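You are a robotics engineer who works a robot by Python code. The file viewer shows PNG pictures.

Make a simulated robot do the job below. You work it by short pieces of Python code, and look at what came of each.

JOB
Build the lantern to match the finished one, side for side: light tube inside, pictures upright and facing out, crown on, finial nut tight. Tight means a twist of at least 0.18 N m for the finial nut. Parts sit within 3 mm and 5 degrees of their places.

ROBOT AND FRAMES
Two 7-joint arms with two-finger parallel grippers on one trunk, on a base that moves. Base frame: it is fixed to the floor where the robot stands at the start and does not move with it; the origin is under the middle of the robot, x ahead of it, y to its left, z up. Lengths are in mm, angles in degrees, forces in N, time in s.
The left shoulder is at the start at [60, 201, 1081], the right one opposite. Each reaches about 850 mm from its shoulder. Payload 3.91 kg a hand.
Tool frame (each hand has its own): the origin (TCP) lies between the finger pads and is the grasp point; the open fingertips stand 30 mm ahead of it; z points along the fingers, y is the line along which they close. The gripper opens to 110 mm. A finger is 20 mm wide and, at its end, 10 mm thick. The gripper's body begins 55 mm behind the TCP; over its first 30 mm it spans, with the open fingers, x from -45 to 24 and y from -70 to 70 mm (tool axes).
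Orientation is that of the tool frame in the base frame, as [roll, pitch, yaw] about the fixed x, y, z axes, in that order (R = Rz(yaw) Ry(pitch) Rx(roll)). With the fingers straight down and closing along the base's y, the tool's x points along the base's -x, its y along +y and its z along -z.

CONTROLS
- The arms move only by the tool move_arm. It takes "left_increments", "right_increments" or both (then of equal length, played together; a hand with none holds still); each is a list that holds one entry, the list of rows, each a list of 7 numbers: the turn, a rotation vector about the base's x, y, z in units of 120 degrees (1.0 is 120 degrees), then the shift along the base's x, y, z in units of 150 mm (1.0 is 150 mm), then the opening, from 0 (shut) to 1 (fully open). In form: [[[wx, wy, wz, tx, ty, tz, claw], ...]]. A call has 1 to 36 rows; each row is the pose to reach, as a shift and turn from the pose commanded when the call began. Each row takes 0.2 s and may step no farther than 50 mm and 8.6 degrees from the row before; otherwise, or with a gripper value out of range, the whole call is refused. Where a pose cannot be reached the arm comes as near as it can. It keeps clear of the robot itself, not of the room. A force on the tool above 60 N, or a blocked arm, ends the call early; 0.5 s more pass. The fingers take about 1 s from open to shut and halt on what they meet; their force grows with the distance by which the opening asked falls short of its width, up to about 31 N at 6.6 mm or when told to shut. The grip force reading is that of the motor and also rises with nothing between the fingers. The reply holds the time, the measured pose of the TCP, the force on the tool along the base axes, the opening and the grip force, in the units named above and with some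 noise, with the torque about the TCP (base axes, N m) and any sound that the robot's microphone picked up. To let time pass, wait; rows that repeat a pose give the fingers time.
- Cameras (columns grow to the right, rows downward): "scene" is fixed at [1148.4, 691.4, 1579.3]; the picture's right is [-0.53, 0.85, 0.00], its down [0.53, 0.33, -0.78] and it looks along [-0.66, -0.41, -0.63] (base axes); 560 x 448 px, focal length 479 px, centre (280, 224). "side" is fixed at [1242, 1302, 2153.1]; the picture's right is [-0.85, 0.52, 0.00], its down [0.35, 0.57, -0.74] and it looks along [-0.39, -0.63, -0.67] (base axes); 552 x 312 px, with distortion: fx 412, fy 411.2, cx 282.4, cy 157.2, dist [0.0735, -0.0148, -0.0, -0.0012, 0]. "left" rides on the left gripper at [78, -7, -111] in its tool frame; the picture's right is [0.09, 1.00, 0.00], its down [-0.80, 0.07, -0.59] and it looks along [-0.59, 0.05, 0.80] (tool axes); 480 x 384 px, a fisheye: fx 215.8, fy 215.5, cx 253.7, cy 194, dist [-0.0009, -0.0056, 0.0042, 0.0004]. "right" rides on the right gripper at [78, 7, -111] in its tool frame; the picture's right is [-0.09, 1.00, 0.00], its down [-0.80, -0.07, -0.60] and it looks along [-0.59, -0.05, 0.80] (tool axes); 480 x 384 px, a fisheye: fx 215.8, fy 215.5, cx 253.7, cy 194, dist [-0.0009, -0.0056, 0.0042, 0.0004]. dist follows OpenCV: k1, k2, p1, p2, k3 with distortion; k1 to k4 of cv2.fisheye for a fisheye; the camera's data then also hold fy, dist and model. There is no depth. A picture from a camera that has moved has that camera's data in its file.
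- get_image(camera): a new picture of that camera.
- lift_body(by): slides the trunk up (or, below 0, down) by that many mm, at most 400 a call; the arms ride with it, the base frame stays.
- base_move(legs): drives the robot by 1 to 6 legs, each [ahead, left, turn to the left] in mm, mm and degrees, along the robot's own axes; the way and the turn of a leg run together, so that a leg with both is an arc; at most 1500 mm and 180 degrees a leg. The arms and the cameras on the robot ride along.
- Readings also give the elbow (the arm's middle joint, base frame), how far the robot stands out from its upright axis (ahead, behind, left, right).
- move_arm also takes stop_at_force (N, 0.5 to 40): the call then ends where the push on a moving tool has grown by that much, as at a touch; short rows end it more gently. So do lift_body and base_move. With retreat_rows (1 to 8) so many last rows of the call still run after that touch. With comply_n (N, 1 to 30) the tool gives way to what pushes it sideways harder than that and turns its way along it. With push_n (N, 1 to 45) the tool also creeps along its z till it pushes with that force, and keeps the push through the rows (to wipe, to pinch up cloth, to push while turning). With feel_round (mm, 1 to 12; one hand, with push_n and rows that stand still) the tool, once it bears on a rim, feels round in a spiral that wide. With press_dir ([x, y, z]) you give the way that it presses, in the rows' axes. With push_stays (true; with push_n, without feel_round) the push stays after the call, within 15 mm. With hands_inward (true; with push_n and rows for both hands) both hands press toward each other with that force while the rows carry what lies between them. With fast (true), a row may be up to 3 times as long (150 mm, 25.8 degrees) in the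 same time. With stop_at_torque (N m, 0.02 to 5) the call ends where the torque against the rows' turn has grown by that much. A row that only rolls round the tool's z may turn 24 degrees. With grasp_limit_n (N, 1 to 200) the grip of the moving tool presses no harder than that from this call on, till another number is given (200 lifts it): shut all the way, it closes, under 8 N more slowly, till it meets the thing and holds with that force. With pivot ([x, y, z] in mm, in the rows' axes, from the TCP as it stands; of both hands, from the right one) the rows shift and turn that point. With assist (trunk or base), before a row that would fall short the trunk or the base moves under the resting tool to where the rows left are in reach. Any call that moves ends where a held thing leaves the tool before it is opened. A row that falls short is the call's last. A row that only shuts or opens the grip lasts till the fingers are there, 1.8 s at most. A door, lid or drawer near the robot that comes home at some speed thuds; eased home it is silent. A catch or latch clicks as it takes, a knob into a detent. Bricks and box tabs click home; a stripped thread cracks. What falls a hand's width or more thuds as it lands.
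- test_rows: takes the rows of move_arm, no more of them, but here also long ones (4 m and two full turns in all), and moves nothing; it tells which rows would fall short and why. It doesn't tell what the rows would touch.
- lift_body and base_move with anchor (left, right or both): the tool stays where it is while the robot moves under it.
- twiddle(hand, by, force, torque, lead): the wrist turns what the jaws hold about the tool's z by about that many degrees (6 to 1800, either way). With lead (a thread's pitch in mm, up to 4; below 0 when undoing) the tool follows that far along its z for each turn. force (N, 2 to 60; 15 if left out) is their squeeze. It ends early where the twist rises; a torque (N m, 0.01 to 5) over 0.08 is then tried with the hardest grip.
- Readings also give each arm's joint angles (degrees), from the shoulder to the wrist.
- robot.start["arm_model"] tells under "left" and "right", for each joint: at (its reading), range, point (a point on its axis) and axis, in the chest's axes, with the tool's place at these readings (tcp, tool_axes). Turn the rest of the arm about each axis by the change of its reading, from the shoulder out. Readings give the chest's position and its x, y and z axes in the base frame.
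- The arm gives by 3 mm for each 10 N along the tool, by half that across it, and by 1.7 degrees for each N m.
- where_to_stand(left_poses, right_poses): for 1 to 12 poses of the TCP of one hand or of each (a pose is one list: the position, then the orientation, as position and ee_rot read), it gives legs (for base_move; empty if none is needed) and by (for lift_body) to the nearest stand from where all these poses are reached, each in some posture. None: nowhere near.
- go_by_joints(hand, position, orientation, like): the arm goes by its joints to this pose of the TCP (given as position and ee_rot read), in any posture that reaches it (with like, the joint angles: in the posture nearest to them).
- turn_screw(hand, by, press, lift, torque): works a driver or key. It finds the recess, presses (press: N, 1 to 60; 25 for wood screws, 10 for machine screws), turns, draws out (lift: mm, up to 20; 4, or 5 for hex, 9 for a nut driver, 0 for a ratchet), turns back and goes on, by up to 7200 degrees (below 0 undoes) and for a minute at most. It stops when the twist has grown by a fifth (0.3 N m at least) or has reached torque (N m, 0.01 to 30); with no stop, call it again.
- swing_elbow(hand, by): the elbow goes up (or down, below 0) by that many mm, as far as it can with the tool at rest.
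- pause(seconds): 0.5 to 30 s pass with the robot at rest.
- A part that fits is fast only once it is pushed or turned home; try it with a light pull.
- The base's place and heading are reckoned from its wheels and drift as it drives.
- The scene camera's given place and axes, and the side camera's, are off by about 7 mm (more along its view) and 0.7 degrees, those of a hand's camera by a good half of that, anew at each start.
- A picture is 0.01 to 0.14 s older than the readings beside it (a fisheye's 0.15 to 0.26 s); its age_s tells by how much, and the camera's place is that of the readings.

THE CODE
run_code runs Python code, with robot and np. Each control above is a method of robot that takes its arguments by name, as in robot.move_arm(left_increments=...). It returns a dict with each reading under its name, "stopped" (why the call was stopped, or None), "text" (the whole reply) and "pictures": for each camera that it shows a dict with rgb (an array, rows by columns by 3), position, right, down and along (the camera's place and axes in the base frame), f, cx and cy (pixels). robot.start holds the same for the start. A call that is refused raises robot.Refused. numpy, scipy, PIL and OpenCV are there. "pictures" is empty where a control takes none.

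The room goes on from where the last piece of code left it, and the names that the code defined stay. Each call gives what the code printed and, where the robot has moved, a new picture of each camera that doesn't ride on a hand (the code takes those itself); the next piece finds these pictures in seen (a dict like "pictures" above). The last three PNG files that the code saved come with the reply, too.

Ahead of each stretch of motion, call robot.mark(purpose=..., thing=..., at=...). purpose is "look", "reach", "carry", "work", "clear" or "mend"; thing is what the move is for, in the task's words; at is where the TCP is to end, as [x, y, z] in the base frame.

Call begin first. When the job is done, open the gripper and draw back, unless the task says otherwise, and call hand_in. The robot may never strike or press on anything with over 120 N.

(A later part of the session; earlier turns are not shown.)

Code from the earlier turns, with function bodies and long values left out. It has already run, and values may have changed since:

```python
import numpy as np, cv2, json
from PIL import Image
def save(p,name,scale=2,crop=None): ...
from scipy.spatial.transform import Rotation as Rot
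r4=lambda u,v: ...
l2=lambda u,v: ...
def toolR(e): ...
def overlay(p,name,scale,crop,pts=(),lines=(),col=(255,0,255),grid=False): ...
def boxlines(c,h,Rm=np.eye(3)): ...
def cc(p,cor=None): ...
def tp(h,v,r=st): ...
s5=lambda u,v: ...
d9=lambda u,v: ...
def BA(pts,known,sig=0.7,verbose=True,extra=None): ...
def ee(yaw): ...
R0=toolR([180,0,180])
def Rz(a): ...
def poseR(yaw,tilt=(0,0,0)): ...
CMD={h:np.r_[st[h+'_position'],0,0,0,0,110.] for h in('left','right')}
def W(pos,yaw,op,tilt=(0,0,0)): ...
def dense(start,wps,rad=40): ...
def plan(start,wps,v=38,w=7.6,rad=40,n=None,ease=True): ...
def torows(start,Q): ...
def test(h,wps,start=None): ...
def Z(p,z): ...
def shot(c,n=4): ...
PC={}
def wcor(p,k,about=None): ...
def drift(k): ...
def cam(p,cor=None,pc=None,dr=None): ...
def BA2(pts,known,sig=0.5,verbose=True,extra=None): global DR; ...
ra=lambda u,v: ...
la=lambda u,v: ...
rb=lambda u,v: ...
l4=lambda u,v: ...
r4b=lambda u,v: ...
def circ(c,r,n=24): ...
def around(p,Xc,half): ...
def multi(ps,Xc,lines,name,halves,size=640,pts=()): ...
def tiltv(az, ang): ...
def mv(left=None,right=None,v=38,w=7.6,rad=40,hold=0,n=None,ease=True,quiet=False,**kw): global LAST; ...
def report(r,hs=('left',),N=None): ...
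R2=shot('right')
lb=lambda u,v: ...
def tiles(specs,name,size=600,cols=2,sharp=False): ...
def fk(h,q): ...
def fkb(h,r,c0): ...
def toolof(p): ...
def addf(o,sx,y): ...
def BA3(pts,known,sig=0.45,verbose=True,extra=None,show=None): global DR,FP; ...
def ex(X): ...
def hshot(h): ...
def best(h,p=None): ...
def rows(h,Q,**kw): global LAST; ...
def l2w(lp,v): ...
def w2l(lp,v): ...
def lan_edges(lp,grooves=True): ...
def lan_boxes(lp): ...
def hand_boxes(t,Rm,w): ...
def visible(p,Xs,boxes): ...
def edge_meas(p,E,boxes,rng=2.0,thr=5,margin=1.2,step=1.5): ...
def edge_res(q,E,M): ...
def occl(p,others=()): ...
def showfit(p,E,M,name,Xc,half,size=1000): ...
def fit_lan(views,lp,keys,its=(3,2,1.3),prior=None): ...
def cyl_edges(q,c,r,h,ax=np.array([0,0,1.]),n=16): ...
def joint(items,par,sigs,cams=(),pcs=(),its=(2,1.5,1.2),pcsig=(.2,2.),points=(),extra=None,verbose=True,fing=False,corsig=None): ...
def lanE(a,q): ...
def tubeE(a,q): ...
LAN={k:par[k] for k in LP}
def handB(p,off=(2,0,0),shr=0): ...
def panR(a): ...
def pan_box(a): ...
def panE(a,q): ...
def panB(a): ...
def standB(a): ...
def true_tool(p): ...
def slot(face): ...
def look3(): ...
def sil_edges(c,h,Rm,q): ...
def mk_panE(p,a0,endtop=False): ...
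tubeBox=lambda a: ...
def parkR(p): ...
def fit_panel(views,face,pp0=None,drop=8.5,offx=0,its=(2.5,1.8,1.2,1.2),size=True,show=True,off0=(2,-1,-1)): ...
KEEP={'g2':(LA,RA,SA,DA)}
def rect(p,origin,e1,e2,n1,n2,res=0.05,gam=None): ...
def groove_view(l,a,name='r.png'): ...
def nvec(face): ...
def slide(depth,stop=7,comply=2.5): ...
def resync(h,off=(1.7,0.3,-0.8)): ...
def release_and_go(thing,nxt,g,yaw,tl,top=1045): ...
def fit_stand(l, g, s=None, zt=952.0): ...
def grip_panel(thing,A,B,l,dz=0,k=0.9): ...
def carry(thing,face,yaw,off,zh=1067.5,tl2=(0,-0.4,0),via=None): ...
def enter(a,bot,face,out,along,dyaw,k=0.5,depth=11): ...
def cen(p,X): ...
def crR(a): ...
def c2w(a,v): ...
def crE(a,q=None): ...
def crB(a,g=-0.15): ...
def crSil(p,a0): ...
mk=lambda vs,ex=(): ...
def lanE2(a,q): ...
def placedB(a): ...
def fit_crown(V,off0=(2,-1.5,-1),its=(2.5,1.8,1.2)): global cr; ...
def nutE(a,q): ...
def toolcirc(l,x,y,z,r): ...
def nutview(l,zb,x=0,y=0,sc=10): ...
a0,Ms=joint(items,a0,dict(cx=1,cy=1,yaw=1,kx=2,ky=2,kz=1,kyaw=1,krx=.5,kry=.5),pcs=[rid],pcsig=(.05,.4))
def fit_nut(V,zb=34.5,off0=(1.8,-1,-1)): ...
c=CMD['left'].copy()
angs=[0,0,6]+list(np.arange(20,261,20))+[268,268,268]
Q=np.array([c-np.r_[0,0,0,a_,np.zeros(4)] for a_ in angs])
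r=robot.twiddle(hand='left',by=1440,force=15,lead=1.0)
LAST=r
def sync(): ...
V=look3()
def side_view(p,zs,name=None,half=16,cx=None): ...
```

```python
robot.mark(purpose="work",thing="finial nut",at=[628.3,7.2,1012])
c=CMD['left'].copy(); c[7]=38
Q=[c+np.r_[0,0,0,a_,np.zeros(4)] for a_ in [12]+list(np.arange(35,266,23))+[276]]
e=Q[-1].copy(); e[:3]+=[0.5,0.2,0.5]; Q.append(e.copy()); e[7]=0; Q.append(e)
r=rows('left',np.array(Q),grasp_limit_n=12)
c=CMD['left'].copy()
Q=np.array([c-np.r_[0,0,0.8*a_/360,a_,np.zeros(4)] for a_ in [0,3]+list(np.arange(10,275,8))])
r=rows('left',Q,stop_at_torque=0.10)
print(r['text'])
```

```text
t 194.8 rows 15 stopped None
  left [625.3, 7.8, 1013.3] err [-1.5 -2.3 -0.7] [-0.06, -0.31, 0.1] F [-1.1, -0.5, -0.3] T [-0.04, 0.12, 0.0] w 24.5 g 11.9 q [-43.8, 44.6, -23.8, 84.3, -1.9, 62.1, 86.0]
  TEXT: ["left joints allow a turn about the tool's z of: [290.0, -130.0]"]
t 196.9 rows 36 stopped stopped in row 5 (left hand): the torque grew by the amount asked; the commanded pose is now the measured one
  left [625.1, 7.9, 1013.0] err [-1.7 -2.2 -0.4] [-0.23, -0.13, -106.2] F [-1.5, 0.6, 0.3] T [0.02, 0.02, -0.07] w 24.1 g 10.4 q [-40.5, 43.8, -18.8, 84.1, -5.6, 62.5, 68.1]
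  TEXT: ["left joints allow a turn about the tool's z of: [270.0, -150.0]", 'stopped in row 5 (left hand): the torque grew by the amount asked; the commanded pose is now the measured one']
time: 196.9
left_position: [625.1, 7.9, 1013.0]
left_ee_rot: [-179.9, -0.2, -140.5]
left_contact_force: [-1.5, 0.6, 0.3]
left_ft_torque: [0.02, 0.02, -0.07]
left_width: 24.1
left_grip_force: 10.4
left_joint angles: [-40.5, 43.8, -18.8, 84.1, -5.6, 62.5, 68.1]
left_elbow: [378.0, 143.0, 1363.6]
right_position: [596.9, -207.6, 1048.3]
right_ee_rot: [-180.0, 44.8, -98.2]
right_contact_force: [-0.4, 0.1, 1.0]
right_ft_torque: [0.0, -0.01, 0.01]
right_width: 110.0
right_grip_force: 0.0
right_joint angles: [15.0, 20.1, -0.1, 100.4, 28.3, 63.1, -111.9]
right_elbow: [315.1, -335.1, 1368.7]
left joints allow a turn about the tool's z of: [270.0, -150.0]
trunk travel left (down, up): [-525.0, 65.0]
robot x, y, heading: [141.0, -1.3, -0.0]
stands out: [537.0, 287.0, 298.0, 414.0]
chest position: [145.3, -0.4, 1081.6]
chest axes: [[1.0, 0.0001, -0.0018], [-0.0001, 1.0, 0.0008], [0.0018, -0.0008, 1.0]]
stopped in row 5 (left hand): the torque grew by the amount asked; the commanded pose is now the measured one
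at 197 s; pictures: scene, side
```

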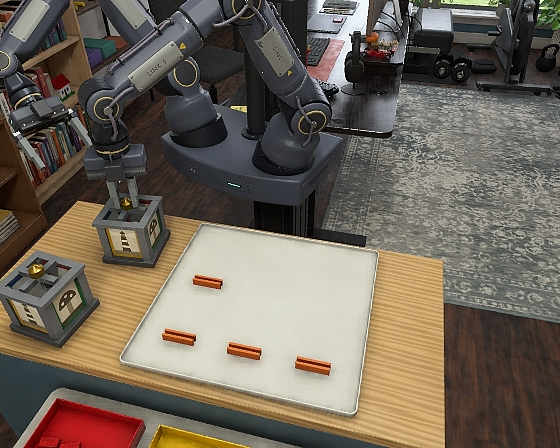

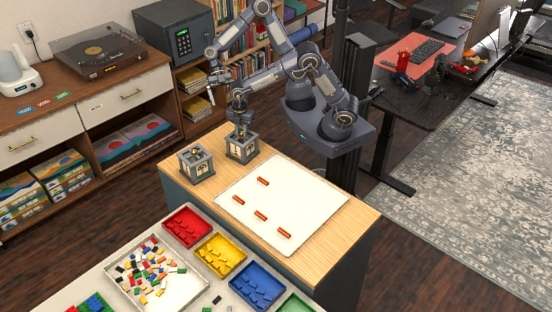

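```python
CMD['left'][3]=39.5
c=CMD['left'].copy()
def twist(deg,step=1.5,**kw):
    c=CMD['left'].copy(); n=int(np.ceil(deg/step))
    Q=np.array([c-np.r_[0,0,0,a_,np.zeros(4)] for a_ in list(np.linspace(0,deg,n+1)[kw.pop('first',1):])+[deg,deg]])
    return rows('left',Q,**kw)
r=twist(6,first=0,grasp_limit_n=20,stop_at_torque=0.40)
print(r['text'][:420])
V=look3()
def pose_check(V):
    rid=V[1]['id']; PC[rid]=np.zeros(6); hB=handB(V[0],(2,-1,0))
    items=[(p,lanE,lambda a:lan_boxes(a)+placedB(a)+crB(a,1.2)+hB+occl(R2)) for p in V[1:3]]+[(p,crSil(p,a0),lambda a:crB(a)+lan_boxes(a)+hB+occl(R2)) for p in V[1:4]]
    return joint(items,a0,dict(cx=2,cy=2,yaw=5,kx=2,ky=2,kz=1,kyaw=5),pcs=[rid],pcsig=(.05,.4),its=(3.5,2,1.2))[0]
ap=pose_check(V)
```

```text
t 198.4 rows 7 stopped None
  left [625.0, 7.9, 1013.0] err [-1.8 -2.2 -0.4] [-0.19, 0.11, 0.5] F [1.4, 1.5, 0.7] T [-0.04, -0.02, 0.11] w 23.6 g 18.3 q [-39.7, 43.6, -17.4, 84.2, -6.7, 62.6, 63.5]
  TEXT: ["left joints allow a turn about the tool's z of: [270.0, -150.0]"]
time: 198.4
left_position: [625.0, 7.9, 1013.0]
left_ee_rot: [-179.9, -0.2, -146.0]
left_contact_force: [1.4, 1.5, 0.7]
left_mean force: [1.66, 1.44, -0.19]
left_ft_torque: [-0.04, -0.02, 0.11]
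left_width: 23.6
left_grip_force: 18.3
left_joint angles: [-39.7, 43.6, -17.4, 84.2, -6.7, 62.6, 63.5]
left_elbow: [382.4, 144.4, 1365.4]
right_position: [597.0, -207.4, 1048.3]
right_ee_rot: [-180.0, 44.7, -98.2]
right_contac
  poses [[625.0, 7.9, 1013.0], [624.5, 8.0, 1014.2], [625.5, 7.1, 1012.9]] mean [ 625.     7.7 1013.4]
cx=628.37(0.15) cy=7.29(0.18) yaw=22.13(0.11) kx=628.67(0.25) ky=6.20(0.27) kz=965.58(0.19) kyaw=23.62(0.32)
R73 [0.04, 0.01, -0.02, 0.18, -0.19, 0.23]
n/med [(278, 0.12), (236, 0.16), (125, 0.24), (140, 0.25), (50, 0.24)]
at 198 s; pictures: scene, side
```

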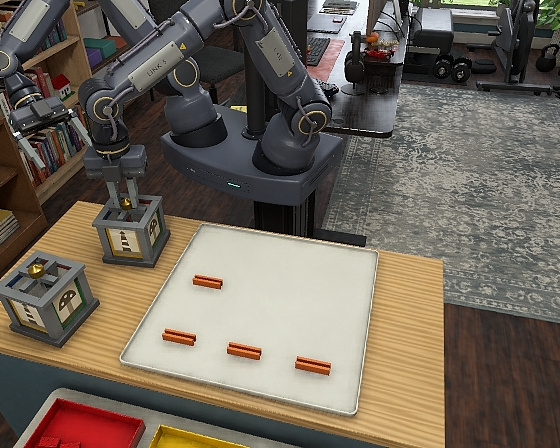

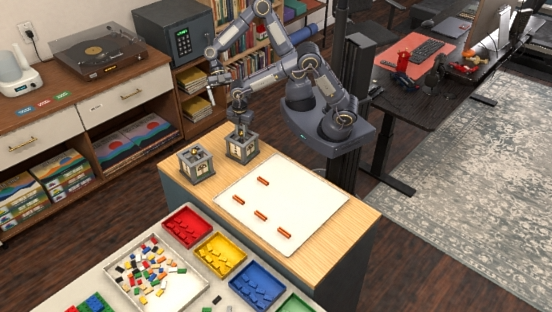

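```python
an,nb=fit_nut(V)
```

```text
cx=628.27(0.14) cy=7.25(0.15) yaw=22.17(0.10) kx=628.92(0.17) ky=6.61(0.18) kz=965.56(0.13) kyaw=22.42(0.14)
L72 [0.1, -0.06, 0.06, 2.55, -0.29, -1.01]
R73 [0.04, 0.02, -0.01, 0.13, -0.24, 0.27]
n/med [(158, 0.17), (275, 0.12), (234, 0.15), (294, 0.15), (113, 0.31), (142, 0.24)]
nut bottom - rod foot [-0.11, -0.18, 102.34] true-cmd [ 1.4 -3.1 -1.3] tilt [0.05, 0.11]
at 198 s; pictures: l.png
```

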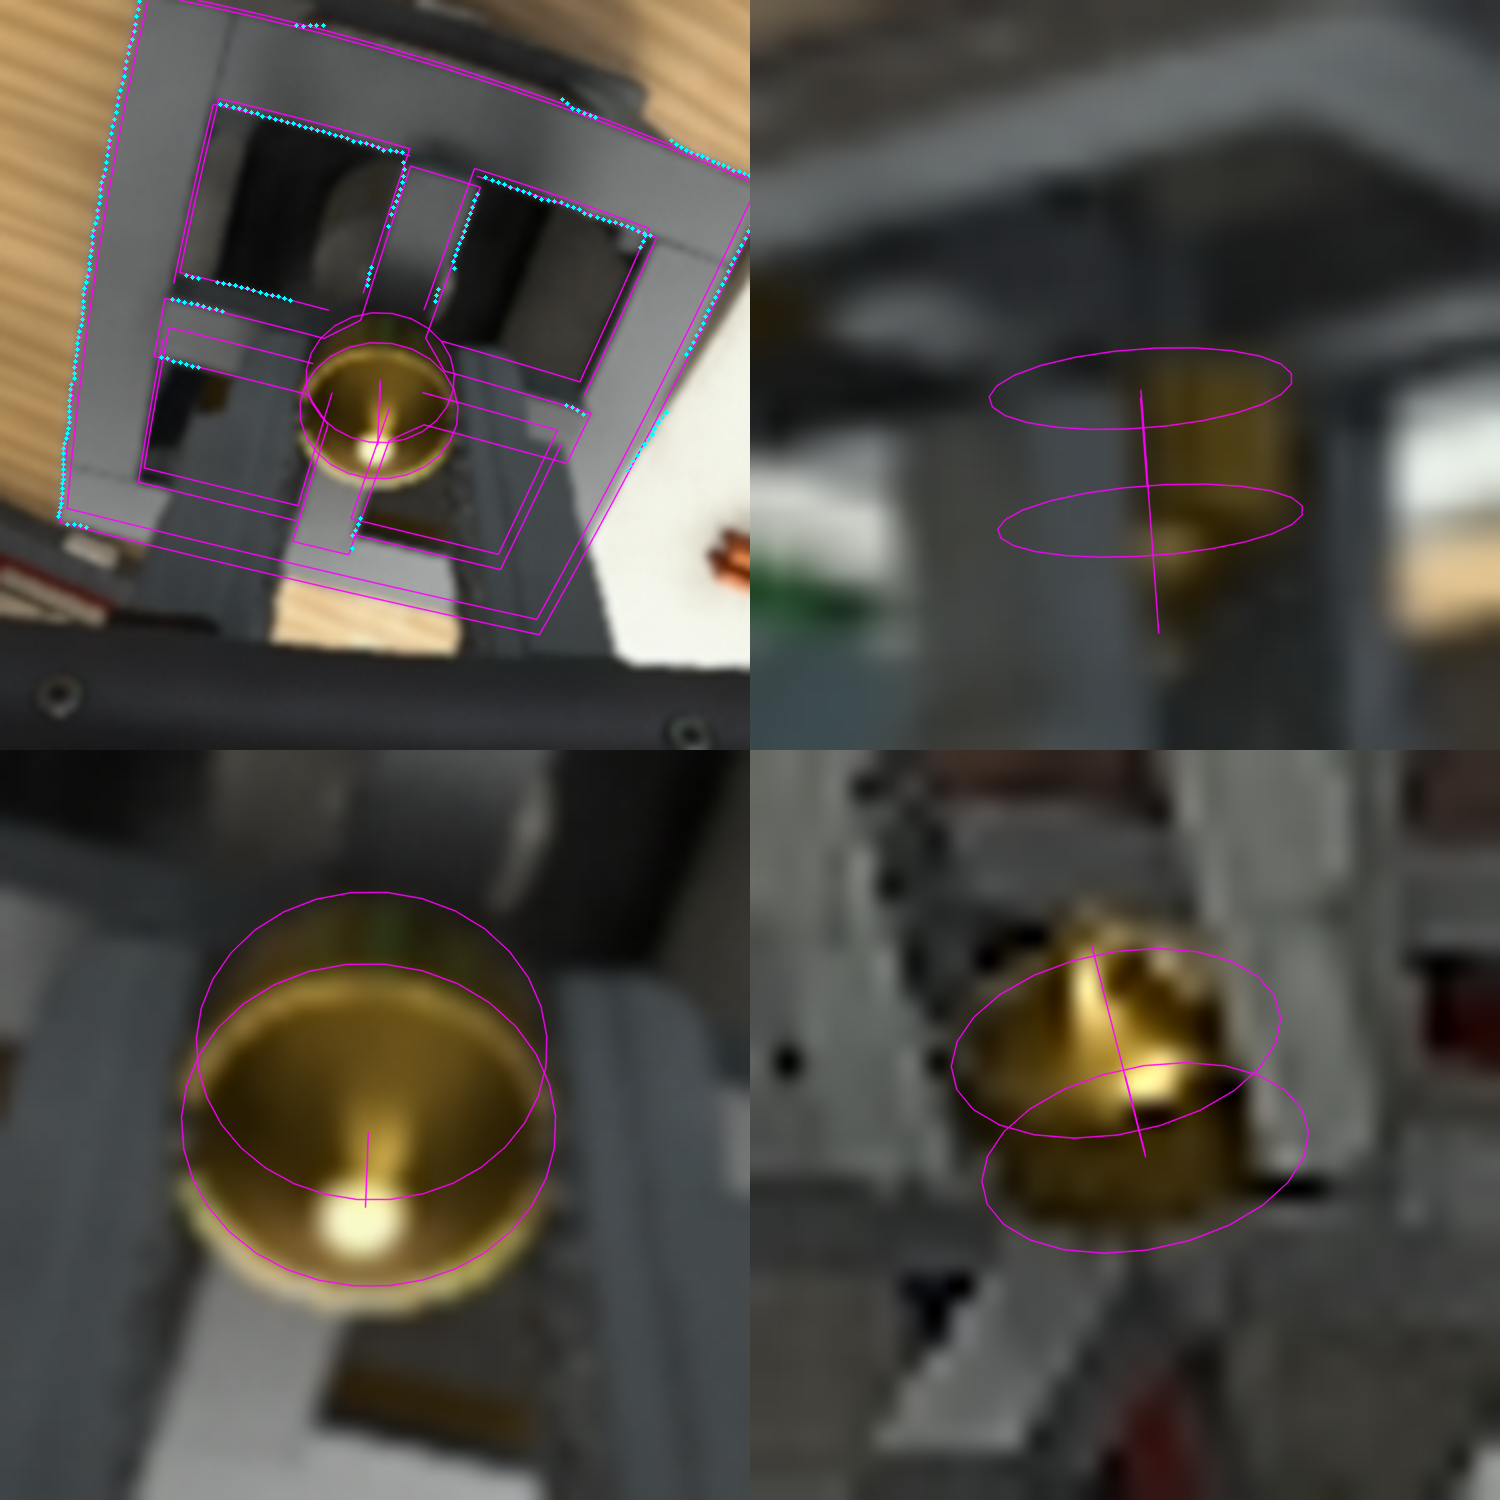

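```python
r=twist(14,step=2,stop_at_torque=0.22)
print(r['left_mean force'] if 'left_mean force' in r else '')
```

```text
t 200.3 rows 9 stopped None
  left [624.8, 7.9, 1013.0] err [-2.  -2.2 -0.4] [-0.12, -0.26, 0.5] F [0.3, 2.4, 1.8] T [-0.05, -0.01, 0.2] w 23.6 g 17.5 q [-37.7, 43.0, -14.2, 84.5, -9.3, 62.4, 51.5]
  TEXT: ["left joints allow a turn about the tool's z of: [250.0, -170.0]"]
[1.72, 1.49, 1.57]
at 200 s; pictures: scene, side
```

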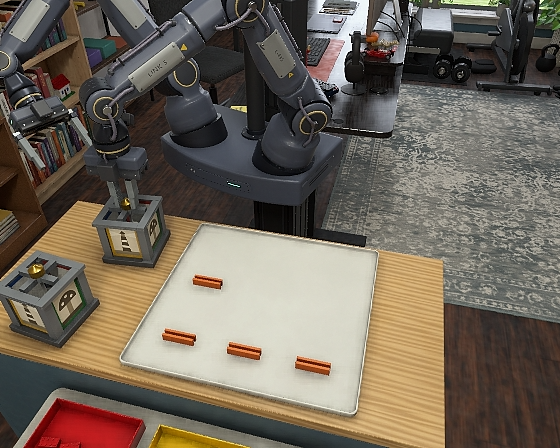

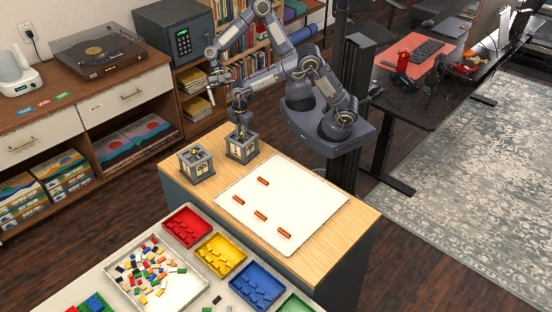

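```python
V=look3(); an,nb=fit_nut(V)
if abs(an['yaw']-22.17)<0.8 and abs(an['kyaw']-an['yaw'])<1.5:
    r=twist(11,step=2,stop_at_torque=0.16)
    print(r.get('left_mean force'))
    V=look3(); an,nb=fit_nut(V)
```

```text
poses [[624.8, 7.9, 1013.0], [624.6, 8.4, 1014.4], [625.2, 7.4, 1014.4]] mean [ 624.9    7.9 1013.9]
cx=628.27(0.14) cy=7.23(0.16) yaw=22.19(0.10) kx=628.90(0.18) ky=6.71(0.18) kz=965.57(0.13) kyaw=22.38(0.14)
L74 [-0.22, -0.12, 0.02, 2.36, 0.46, -2.17]
R75 [0.04, 0.01, -0.01, 0.15, -0.24, 0.27]
n/med [(155, 0.16), (270, 0.11), (232, 0.14), (339, 0.12), (119, 0.29), (143, 0.24)]
nut bottom - rod foot [-0.29, 0.07, 102.57] true-cmd [ 1.  -2.7 -1.1] tilt [0.37, -0.23]
t 202.0 rows 8 stopped None
  left [625.0, 8.1, 1012.9] err [-1.8 -2.  -0.5] [-0.41, 0.04, 0.7] F [-1.2, 0.0, -0.4] T [0.12, 0.03, 0.15] w 23.7 g 17.9 q [-35.7, 42.8, -11.4, 84.2, -10.9, 62.9, 41.5]
  TEXT: ["left joints allow a turn about the tool's z of: [240.0, -180.0]"]
[-0.68, -0.34, 0.41]
  poses [[625.0, 8.1, 1012.9], [625.2, 8.3, 1014.8], [625.0, 8.0, 1012.6]] mean [ 625.1    8.1 1013.4]
cx=628.34(0.14) cy=7.27(0.15) yaw=22.25(0.10) kx=628.79(0.18) ky=6.71(0.17) kz=965.56(0.13) kyaw=22.16(0.14)
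L76 [-0.33, -0.15, -0.04, 2.49, 0.62, -0.58]
R77 [0.04, 0.01, -0.02, 0.23, -0.35, 0.18]
n/med [(134, 0.17), (272, 0.11), (231, 0.15), (292, 0.14), (121, 0.28), (129, 0.23)]
nut bottom - rod foot [-0.48, 0.3, 102.44] true-cmd [ 1.  -2.1 -1.2] tilt [0.1, -0.68]
at 202 s; pictures: scene, side, l.png
```

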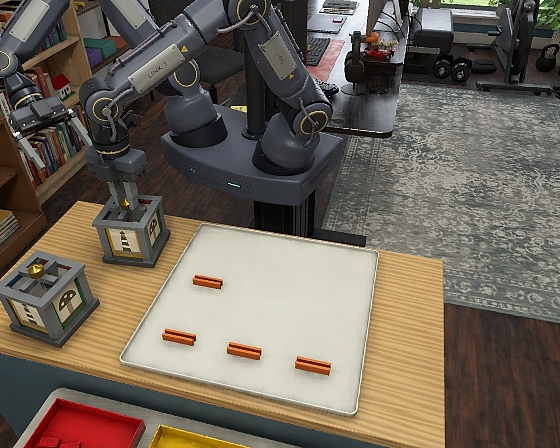

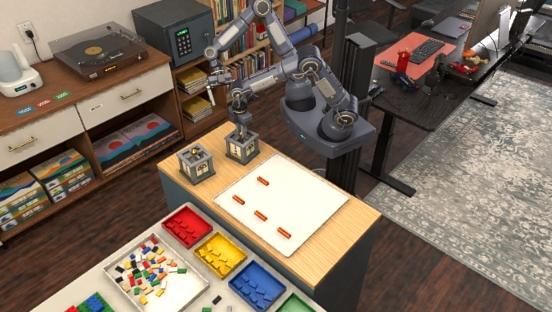

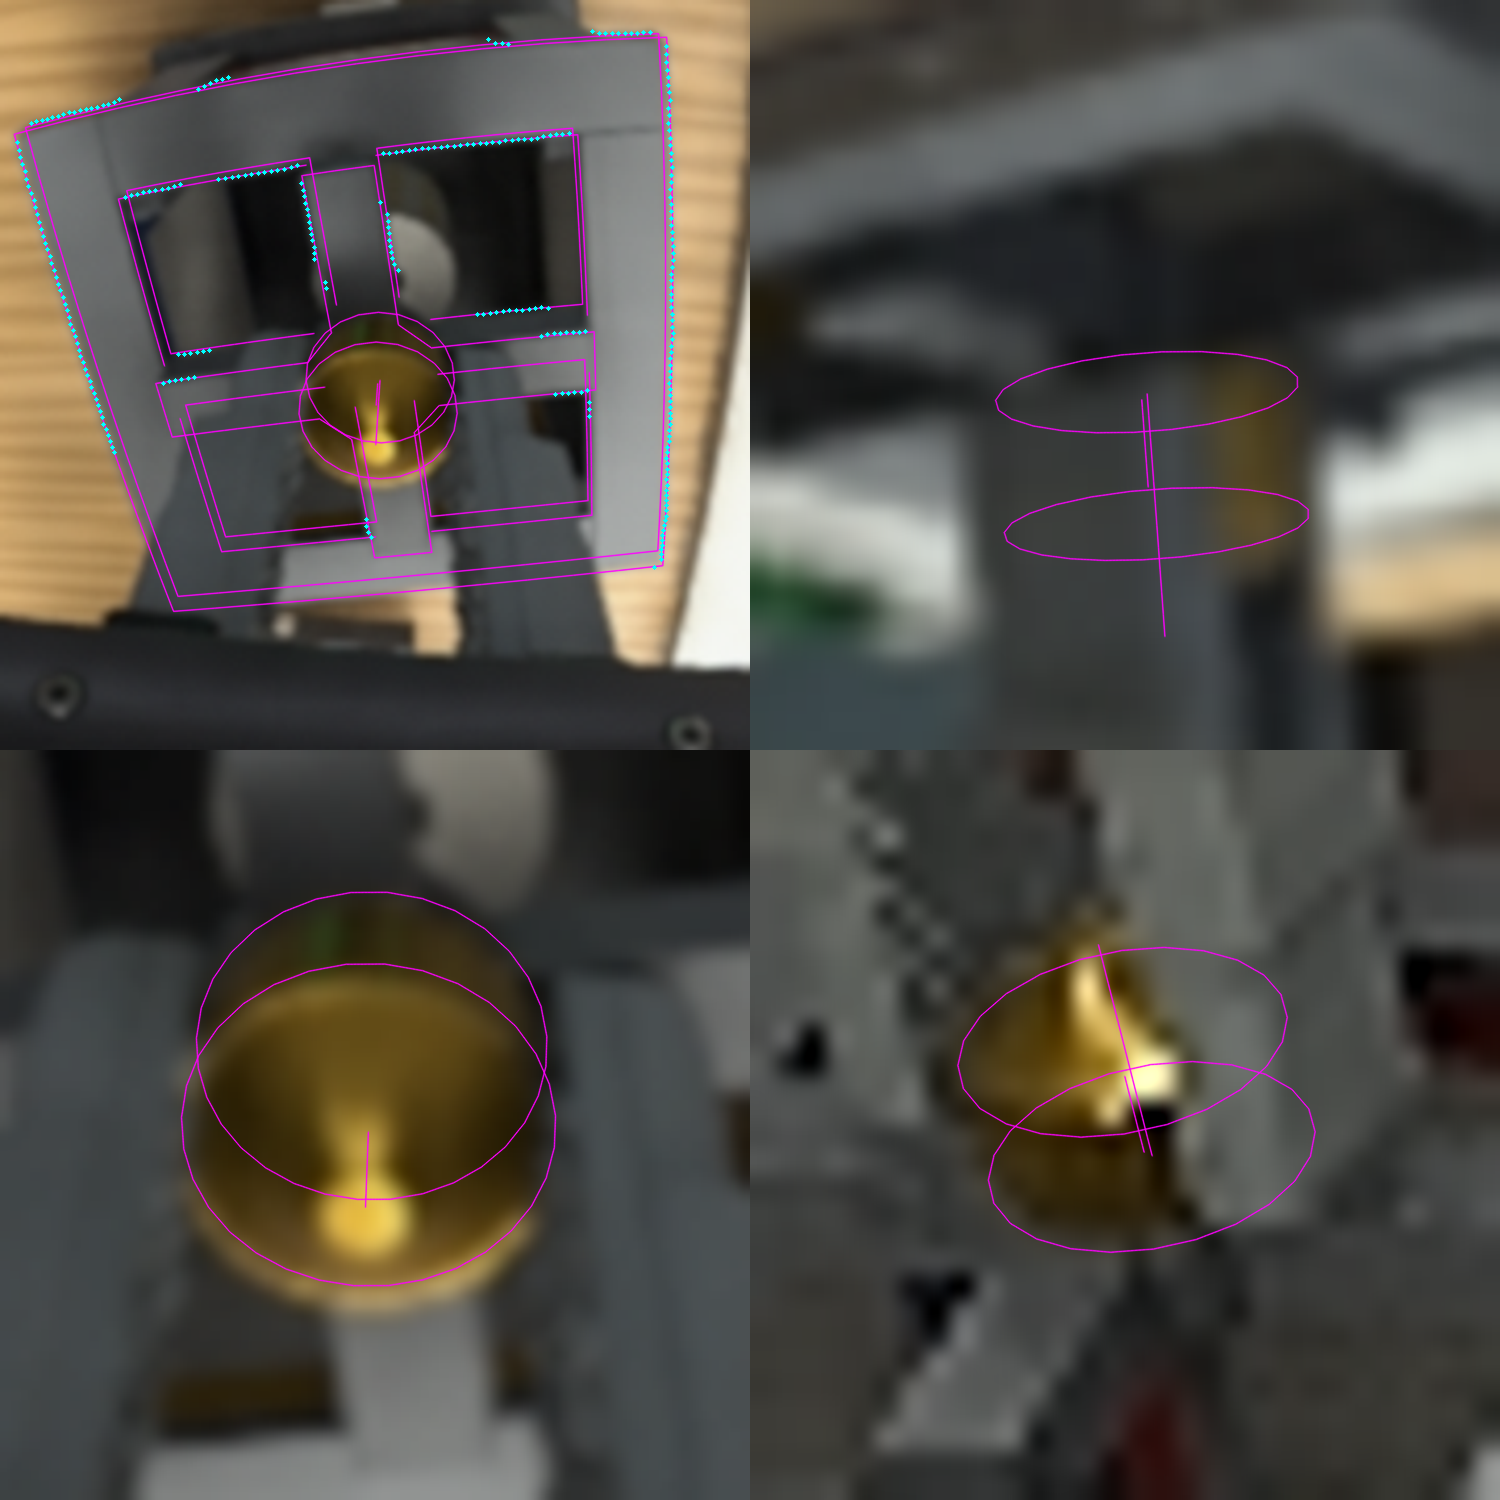

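```python
c=CMD['left'].copy()
Q=np.array([c-np.r_[0,0,0,a_,np.zeros(4)] for a_ in [0,0]+list(np.arange(1.5,31,1.5))+[30,30]])
r=rows('left',Q,grasp_limit_n=200,stop_at_torque=0.14)
print(r['text'][:330]); print([l for l in r['text'].split('\n') if 'sound' in l or 'heard' in l or 'crack' in l])
```

```text
t 207.6 rows 24 stopped stopped in row 14 (left hand): the torque grew by the amount asked; the commanded pose is now the measured one
  left [625.1, 8.1, 1012.9] err [-1.7 -2.  -0.5] [-0.24, 0.27, 14.6] F [1.5, 1.7, -0.6] T [0.01, -0.04, 0.01] w 23.5 g 30.4 q [-33.4, 42.6, -7.7, 84.1, -13.8, 63.5, 27.7]
  TEXT: ["left joints allow a turn about the tool's z of: [230.0, -190.0]", 'stopped in row 14 (left hand): the torque grew by the amount asked; the commanded pose is now the measured one']
time: 207.6
left_position: [625.1, 8.1, 1012.9]
left_ee_rot: [-179.7, -0.2, 173.1]
left_contact_force: [1.5, 1.7, -0.6]
left_ft_torque: [0.01, -0.04, 0.01]
left_width: 23.5
left_grip_force: 30.4
left_joint angles: [-33.4, 42.6, -7.7, 84.1, -13.8, 63.5, 27.7]
left_elbow: [394.4, 170.1, 1356.0]
right_position: [597.0, -207.3, 1048
[]
at 208 s; pictures: scene, side
```

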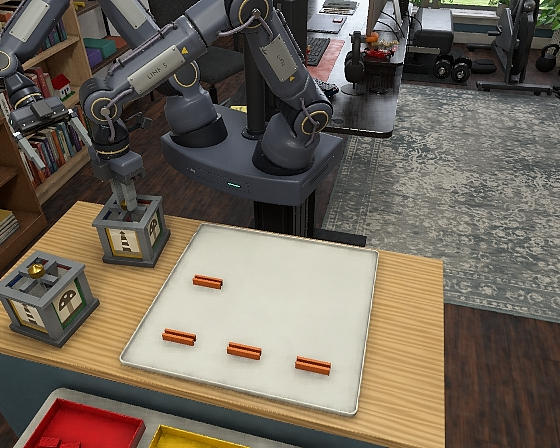

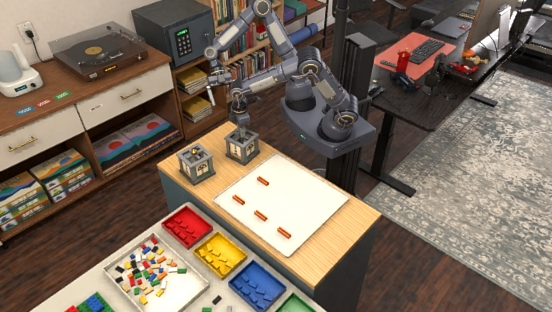

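```python
CMD['left'][3]=-6.9
c=CMD['left'].copy()
Q=np.array([c-np.r_[0,0,0,a_,np.zeros(4)] for a_ in list(np.arange(0.75,9.1,0.75))+[9,9]])
r=rows('left',Q,stop_at_torque=0.25)
print(r['text'][:200]); print([l for l in r['text'].split('\n') if 'sound' in l or 'heard' in l or 'crack' in l])
V=look3(); an,nb=fit_nut(V)
```

```text
t 208.6 rows 14 stopped stopped in row 3 (left hand): the torque grew by the amount asked; the commanded pose is now the measured one
  left [625.1, 8.1, 1012.9] err [-1.7 -2.  -0.5] [-0.23, 0.35, 8.5] F [-0.6, 1.9, -0.6] T [-0.01, 0.04, -0.08] w 23.5 g 30.4 q [-33.2, 42.7, -7.5, 83.9, -13.8, 63.7, 27.1]
  TEXT: ["left joints allow a turn about the tool's z of: [220.0, -190.0]", 'stopped in row 3 (left hand): the torque grew by the amount asked; the commanded pose is now the measured one']
time: 208.6
left_position: [625.1, 8.1, 1012.9]
left_ee_rot: [-179.7, -0.3, 172.6]
left_contact_force: [-0.6, 1.9, -0.6]
left_ft_torque: [-0.01, 0.04, -0.08]
left_width: 23.5
left_grip_force: 30.4
lef
[]
  poses [[625.1, 8.1, 1012.9], [625.4, 8.3, 1014.9], [625.7, 7.7, 1011.3]] mean [ 625.4    8.  1013. ]
cx=628.33(0.14) cy=7.26(0.15) yaw=22.20(0.10) kx=628.70(0.17) ky=6.66(0.17) kz=965.54(0.13) kyaw=22.41(0.13)
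L78 [-0.32, -0.21, -0.01, 1.75, 0.81, 0.32]
R79 [0.04, 0.01, -0.01, 0.17, -0.27, 0.23]
n/med [(130, 0.13), (270, 0.12), (229, 0.17), (391, 0.1), (128, 0.27), (140, 0.21)]
nut bottom - rod foot [-0.42, 0.34, 102.26] true-cmd [ 1.1 -2.2 -1.4] tilt [0.0, -0.54]
at 209 s; pictures: scene, side, l.png
```

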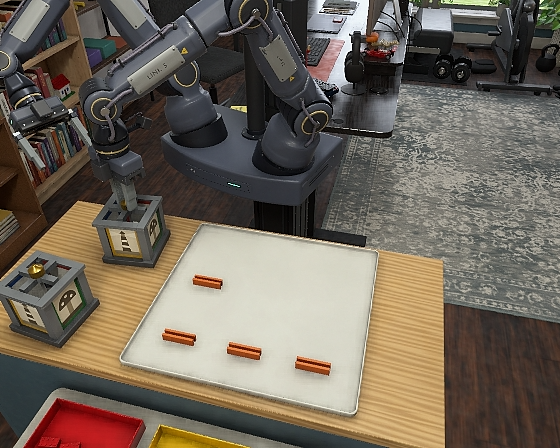

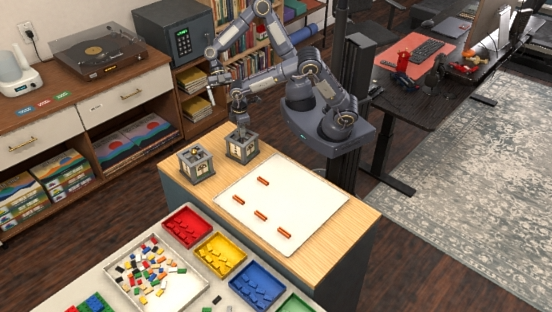

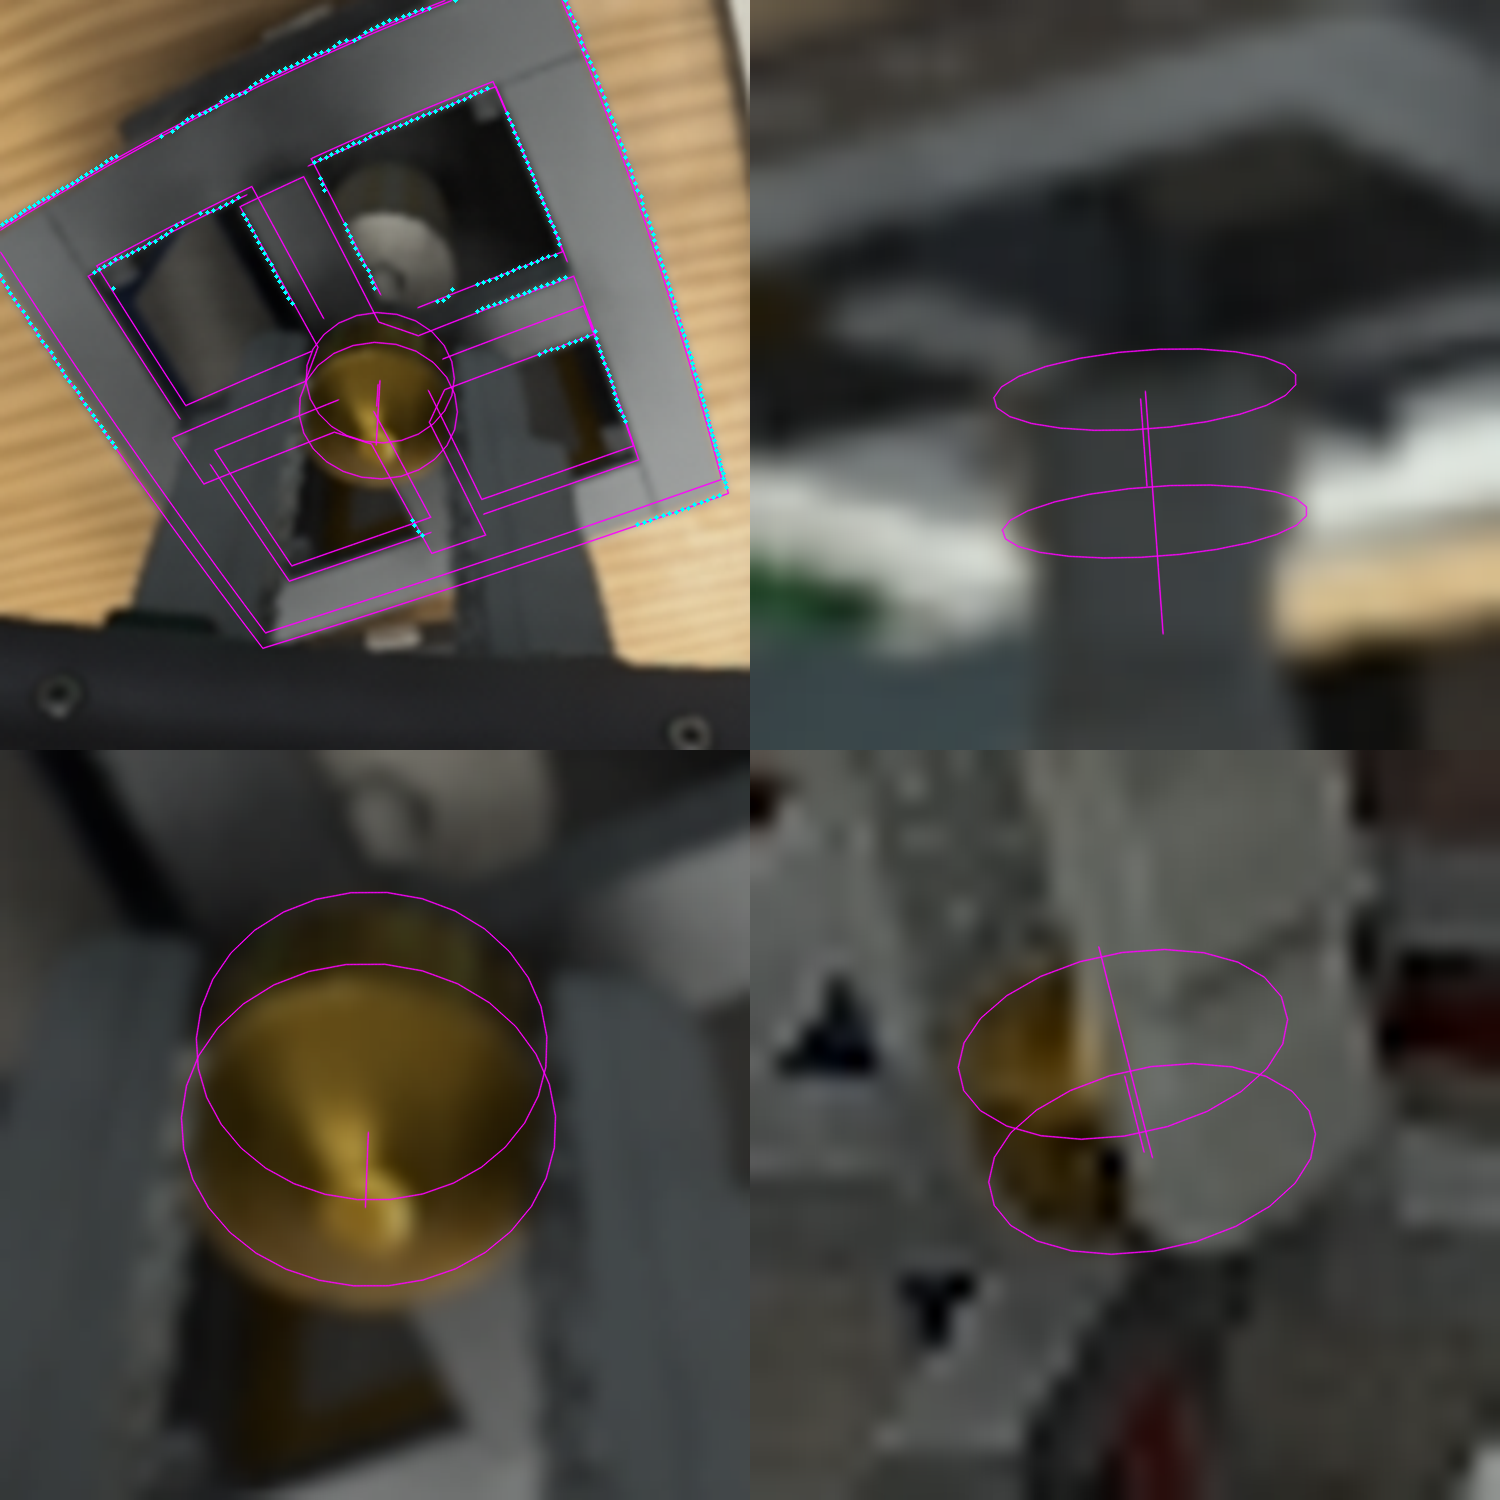

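```python
CMD['left'][3]=-7.4
c=CMD['left'].copy()
robot.mark(purpose="clear",thing="finial nut",at=[540,90,1150])
c[7]=44; rows('left',np.array([c]))
mv(left=[W(Z(c,1090),c[3],60),W([540,90,1150],c[3],110)],rad=40,hold=1)
V=look3(); KEEP['end']=V
ap=pose_check(V)
Sf=shot('scene',8); save(Sf,'s.png',7,(0,170,190,355))
Image.fromarray(V[1]['rgb']).crop((100,70,320,210)).rotate(180).resize((1540,980),Image.BICUBIC).save('r.png')
save(Sf,'l.png',2.5,(0,150,460,448))
```

```text
t 209.3 rows 1 stopped None
  left [624.8, 7.4, 1013.4] err [-2.  -2.7  0. ] [-0.26, 0.34, 0.0] F [0.7, 0.2, -0.5] T [0.02, -0.02, -0.02] w 43.7 g 0.1 q [-33.3, 42.7, -7.5, 83.9, -13.7, 63.8, 27.2]
t 211.1 rows 8 stopped None
  left [539.2, 87.3, 1149.0] err [-0.8 -2.7 -1. ] [-0.4, 0.05, 0.0] F [0.4, 1.0, -0.6] T [-0.03, 0.02, 0.0] w 110.0 g 0.1 q [-36.8, 16.6, -7.5, 93.6, -15.1, 80.2, 25.9]
  poses [[539.2, 87.3, 1149.0], [538.1, 86.9, 1148.8], [538.8, 86.3, 1147.6]] mean [ 538.7   86.8 1148.5]
cx=628.34(0.15) cy=7.28(0.19) yaw=22.16(0.11) kx=628.36(0.22) ky=6.34(0.26) kz=965.52(0.18) kyaw=22.73(0.27)
R81 [0.04, 0.01, -0.01, 0.13, -0.13, 0.29]
n/med [(291, 0.13), (236, 0.17), (150, 0.35), (174, 0.2), (67, 0.22)]
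at 211 s; pictures: scene, side, s.png, r.png, l.png
```

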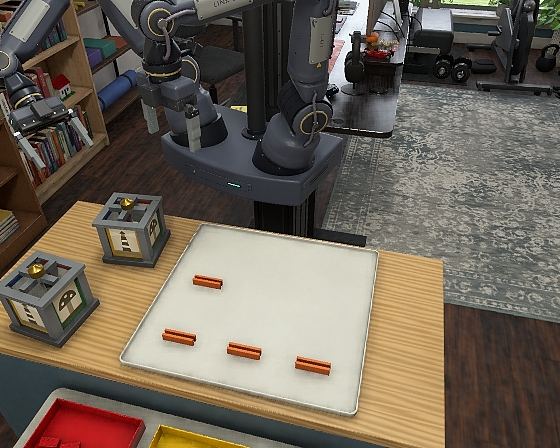

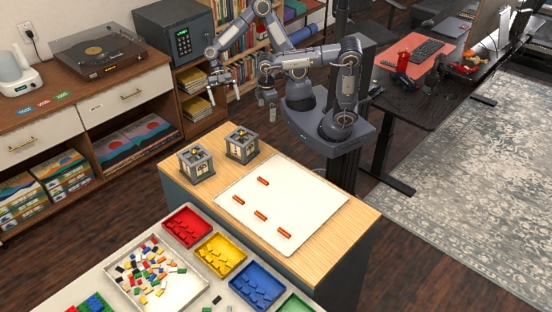

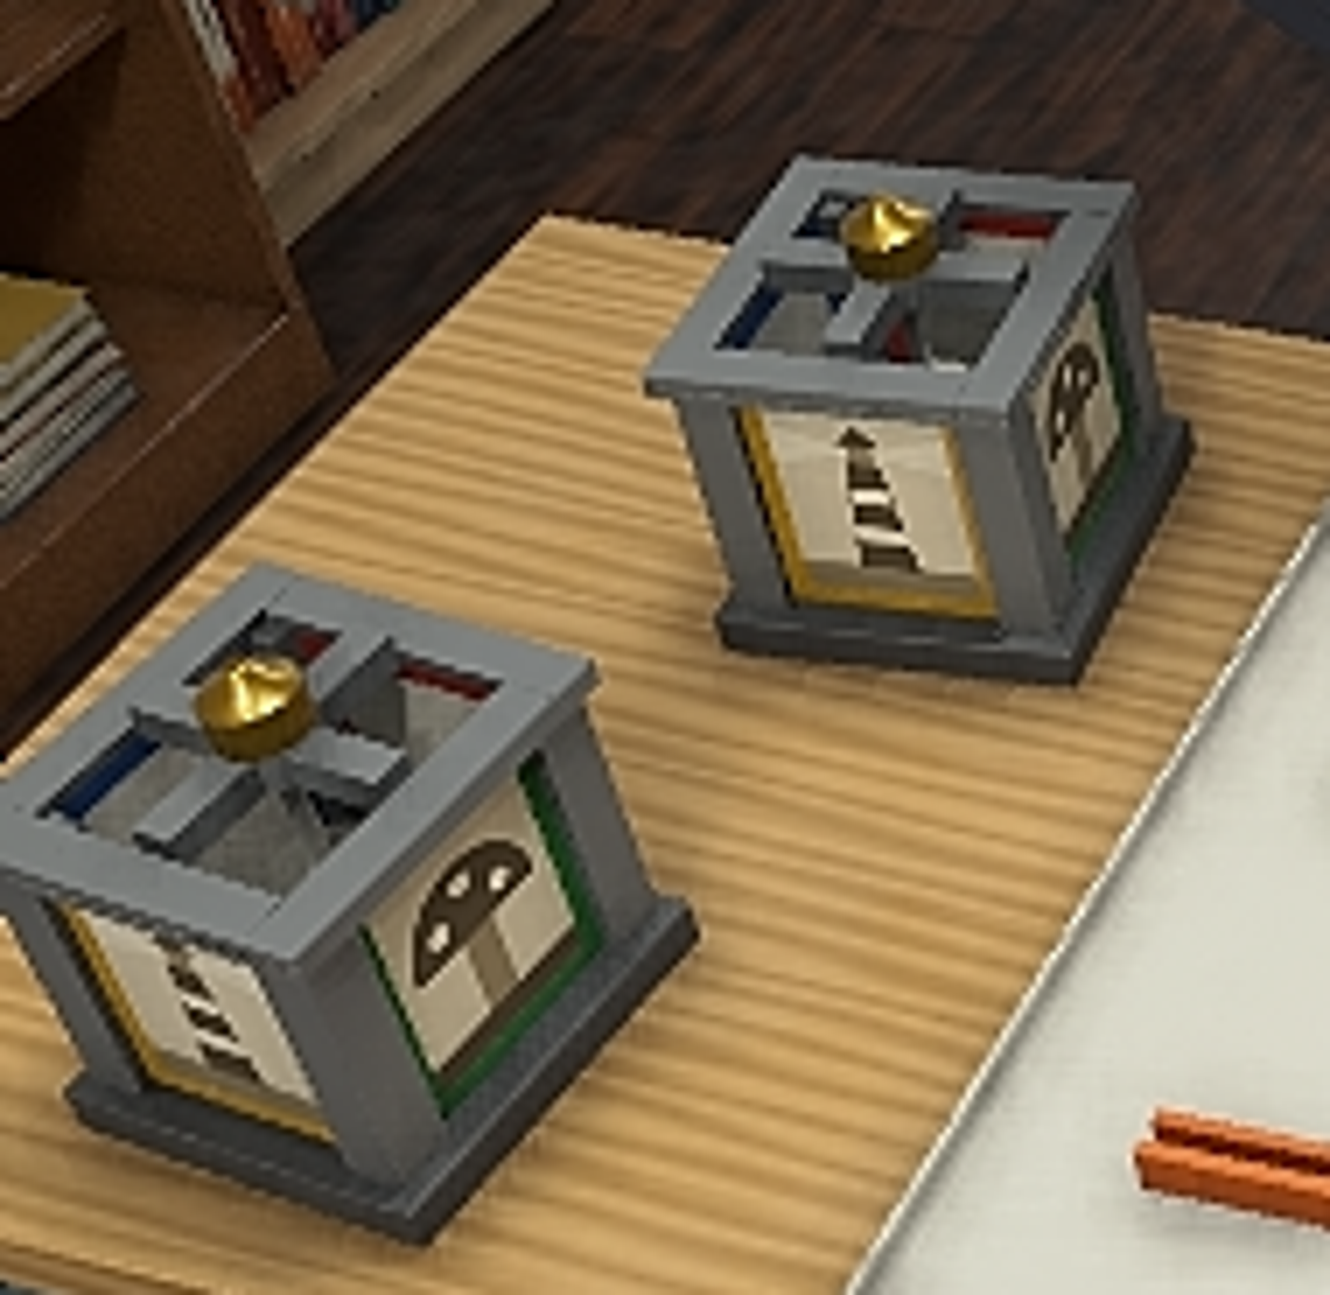

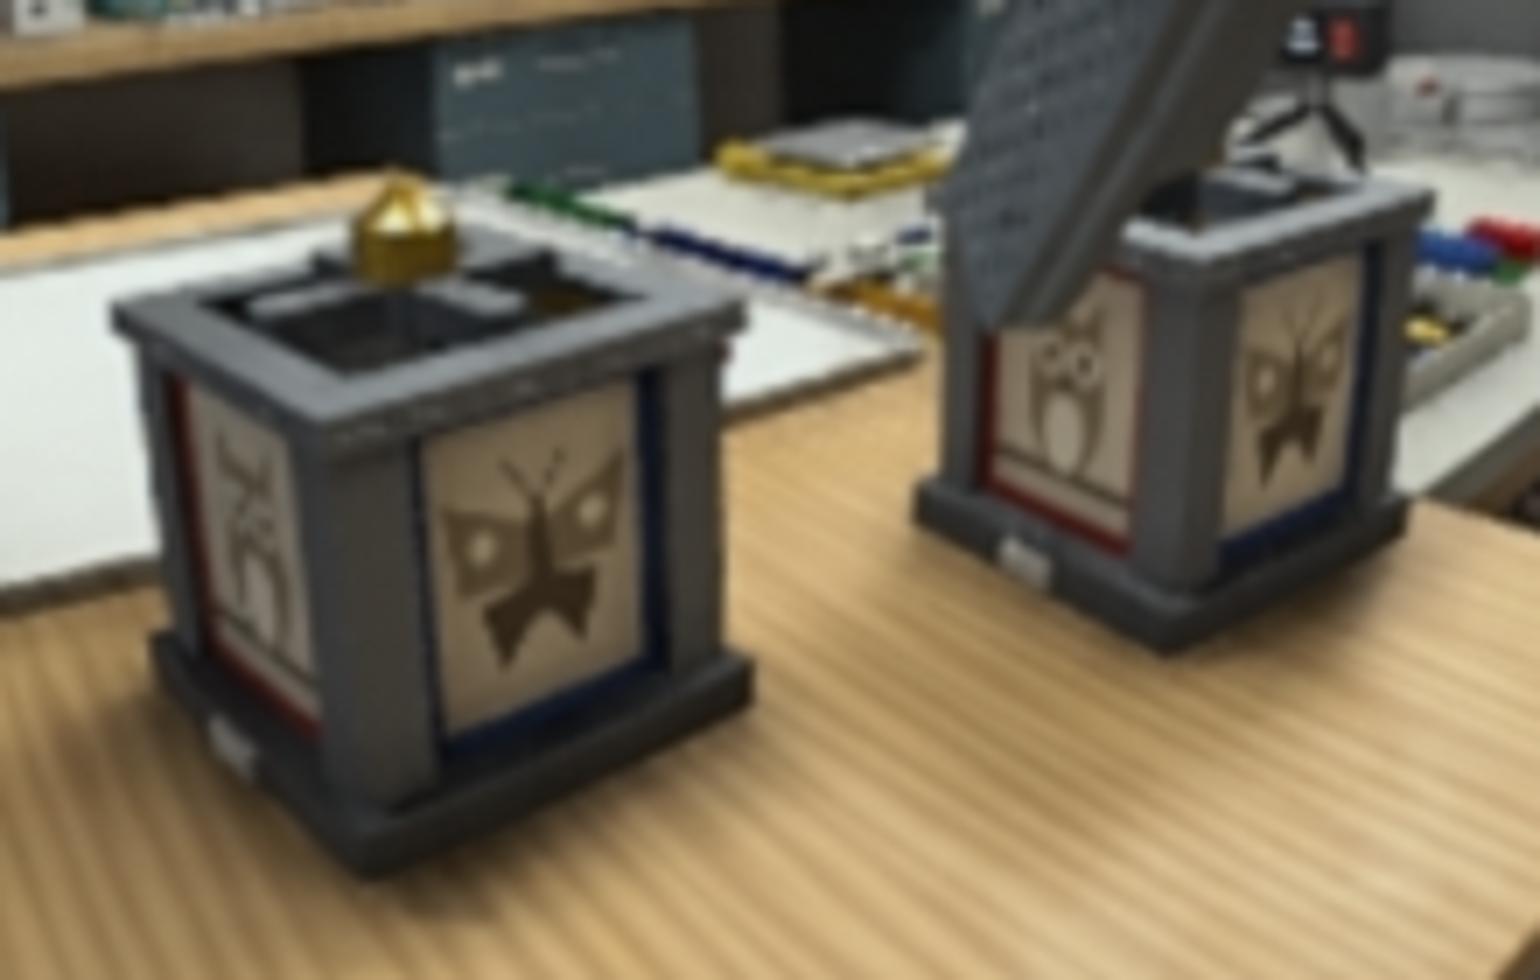

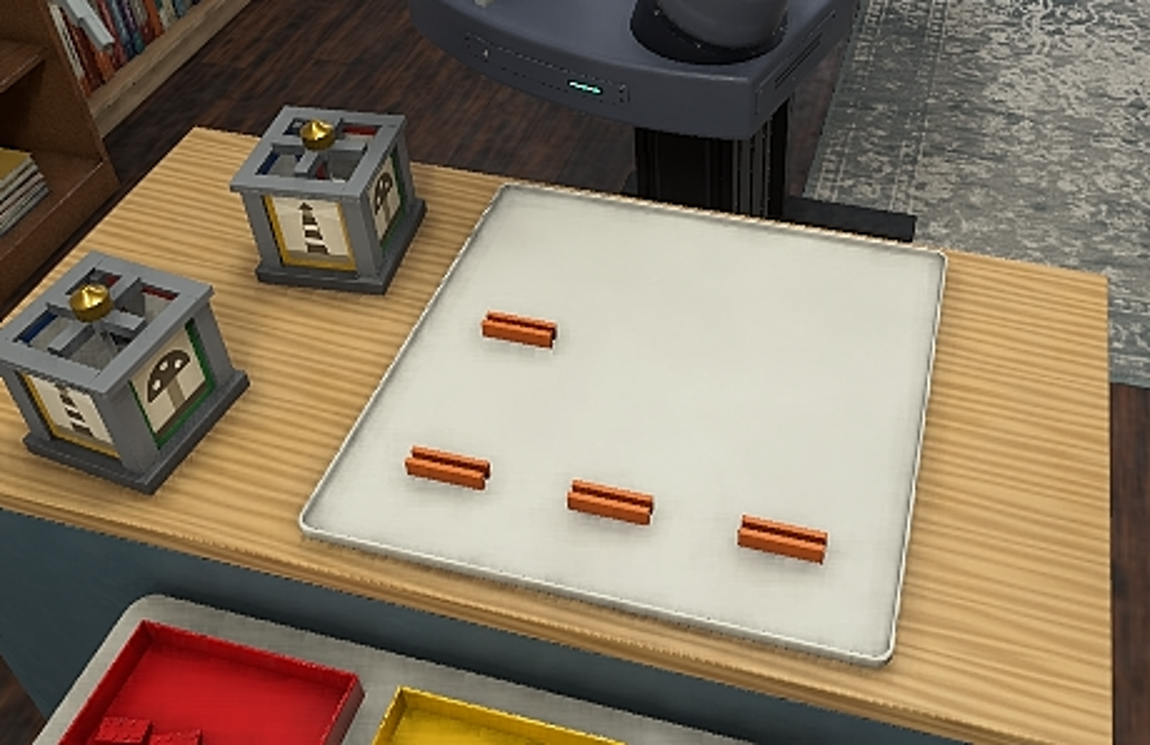

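Request:
hand_in()

```text
Handed in.
```

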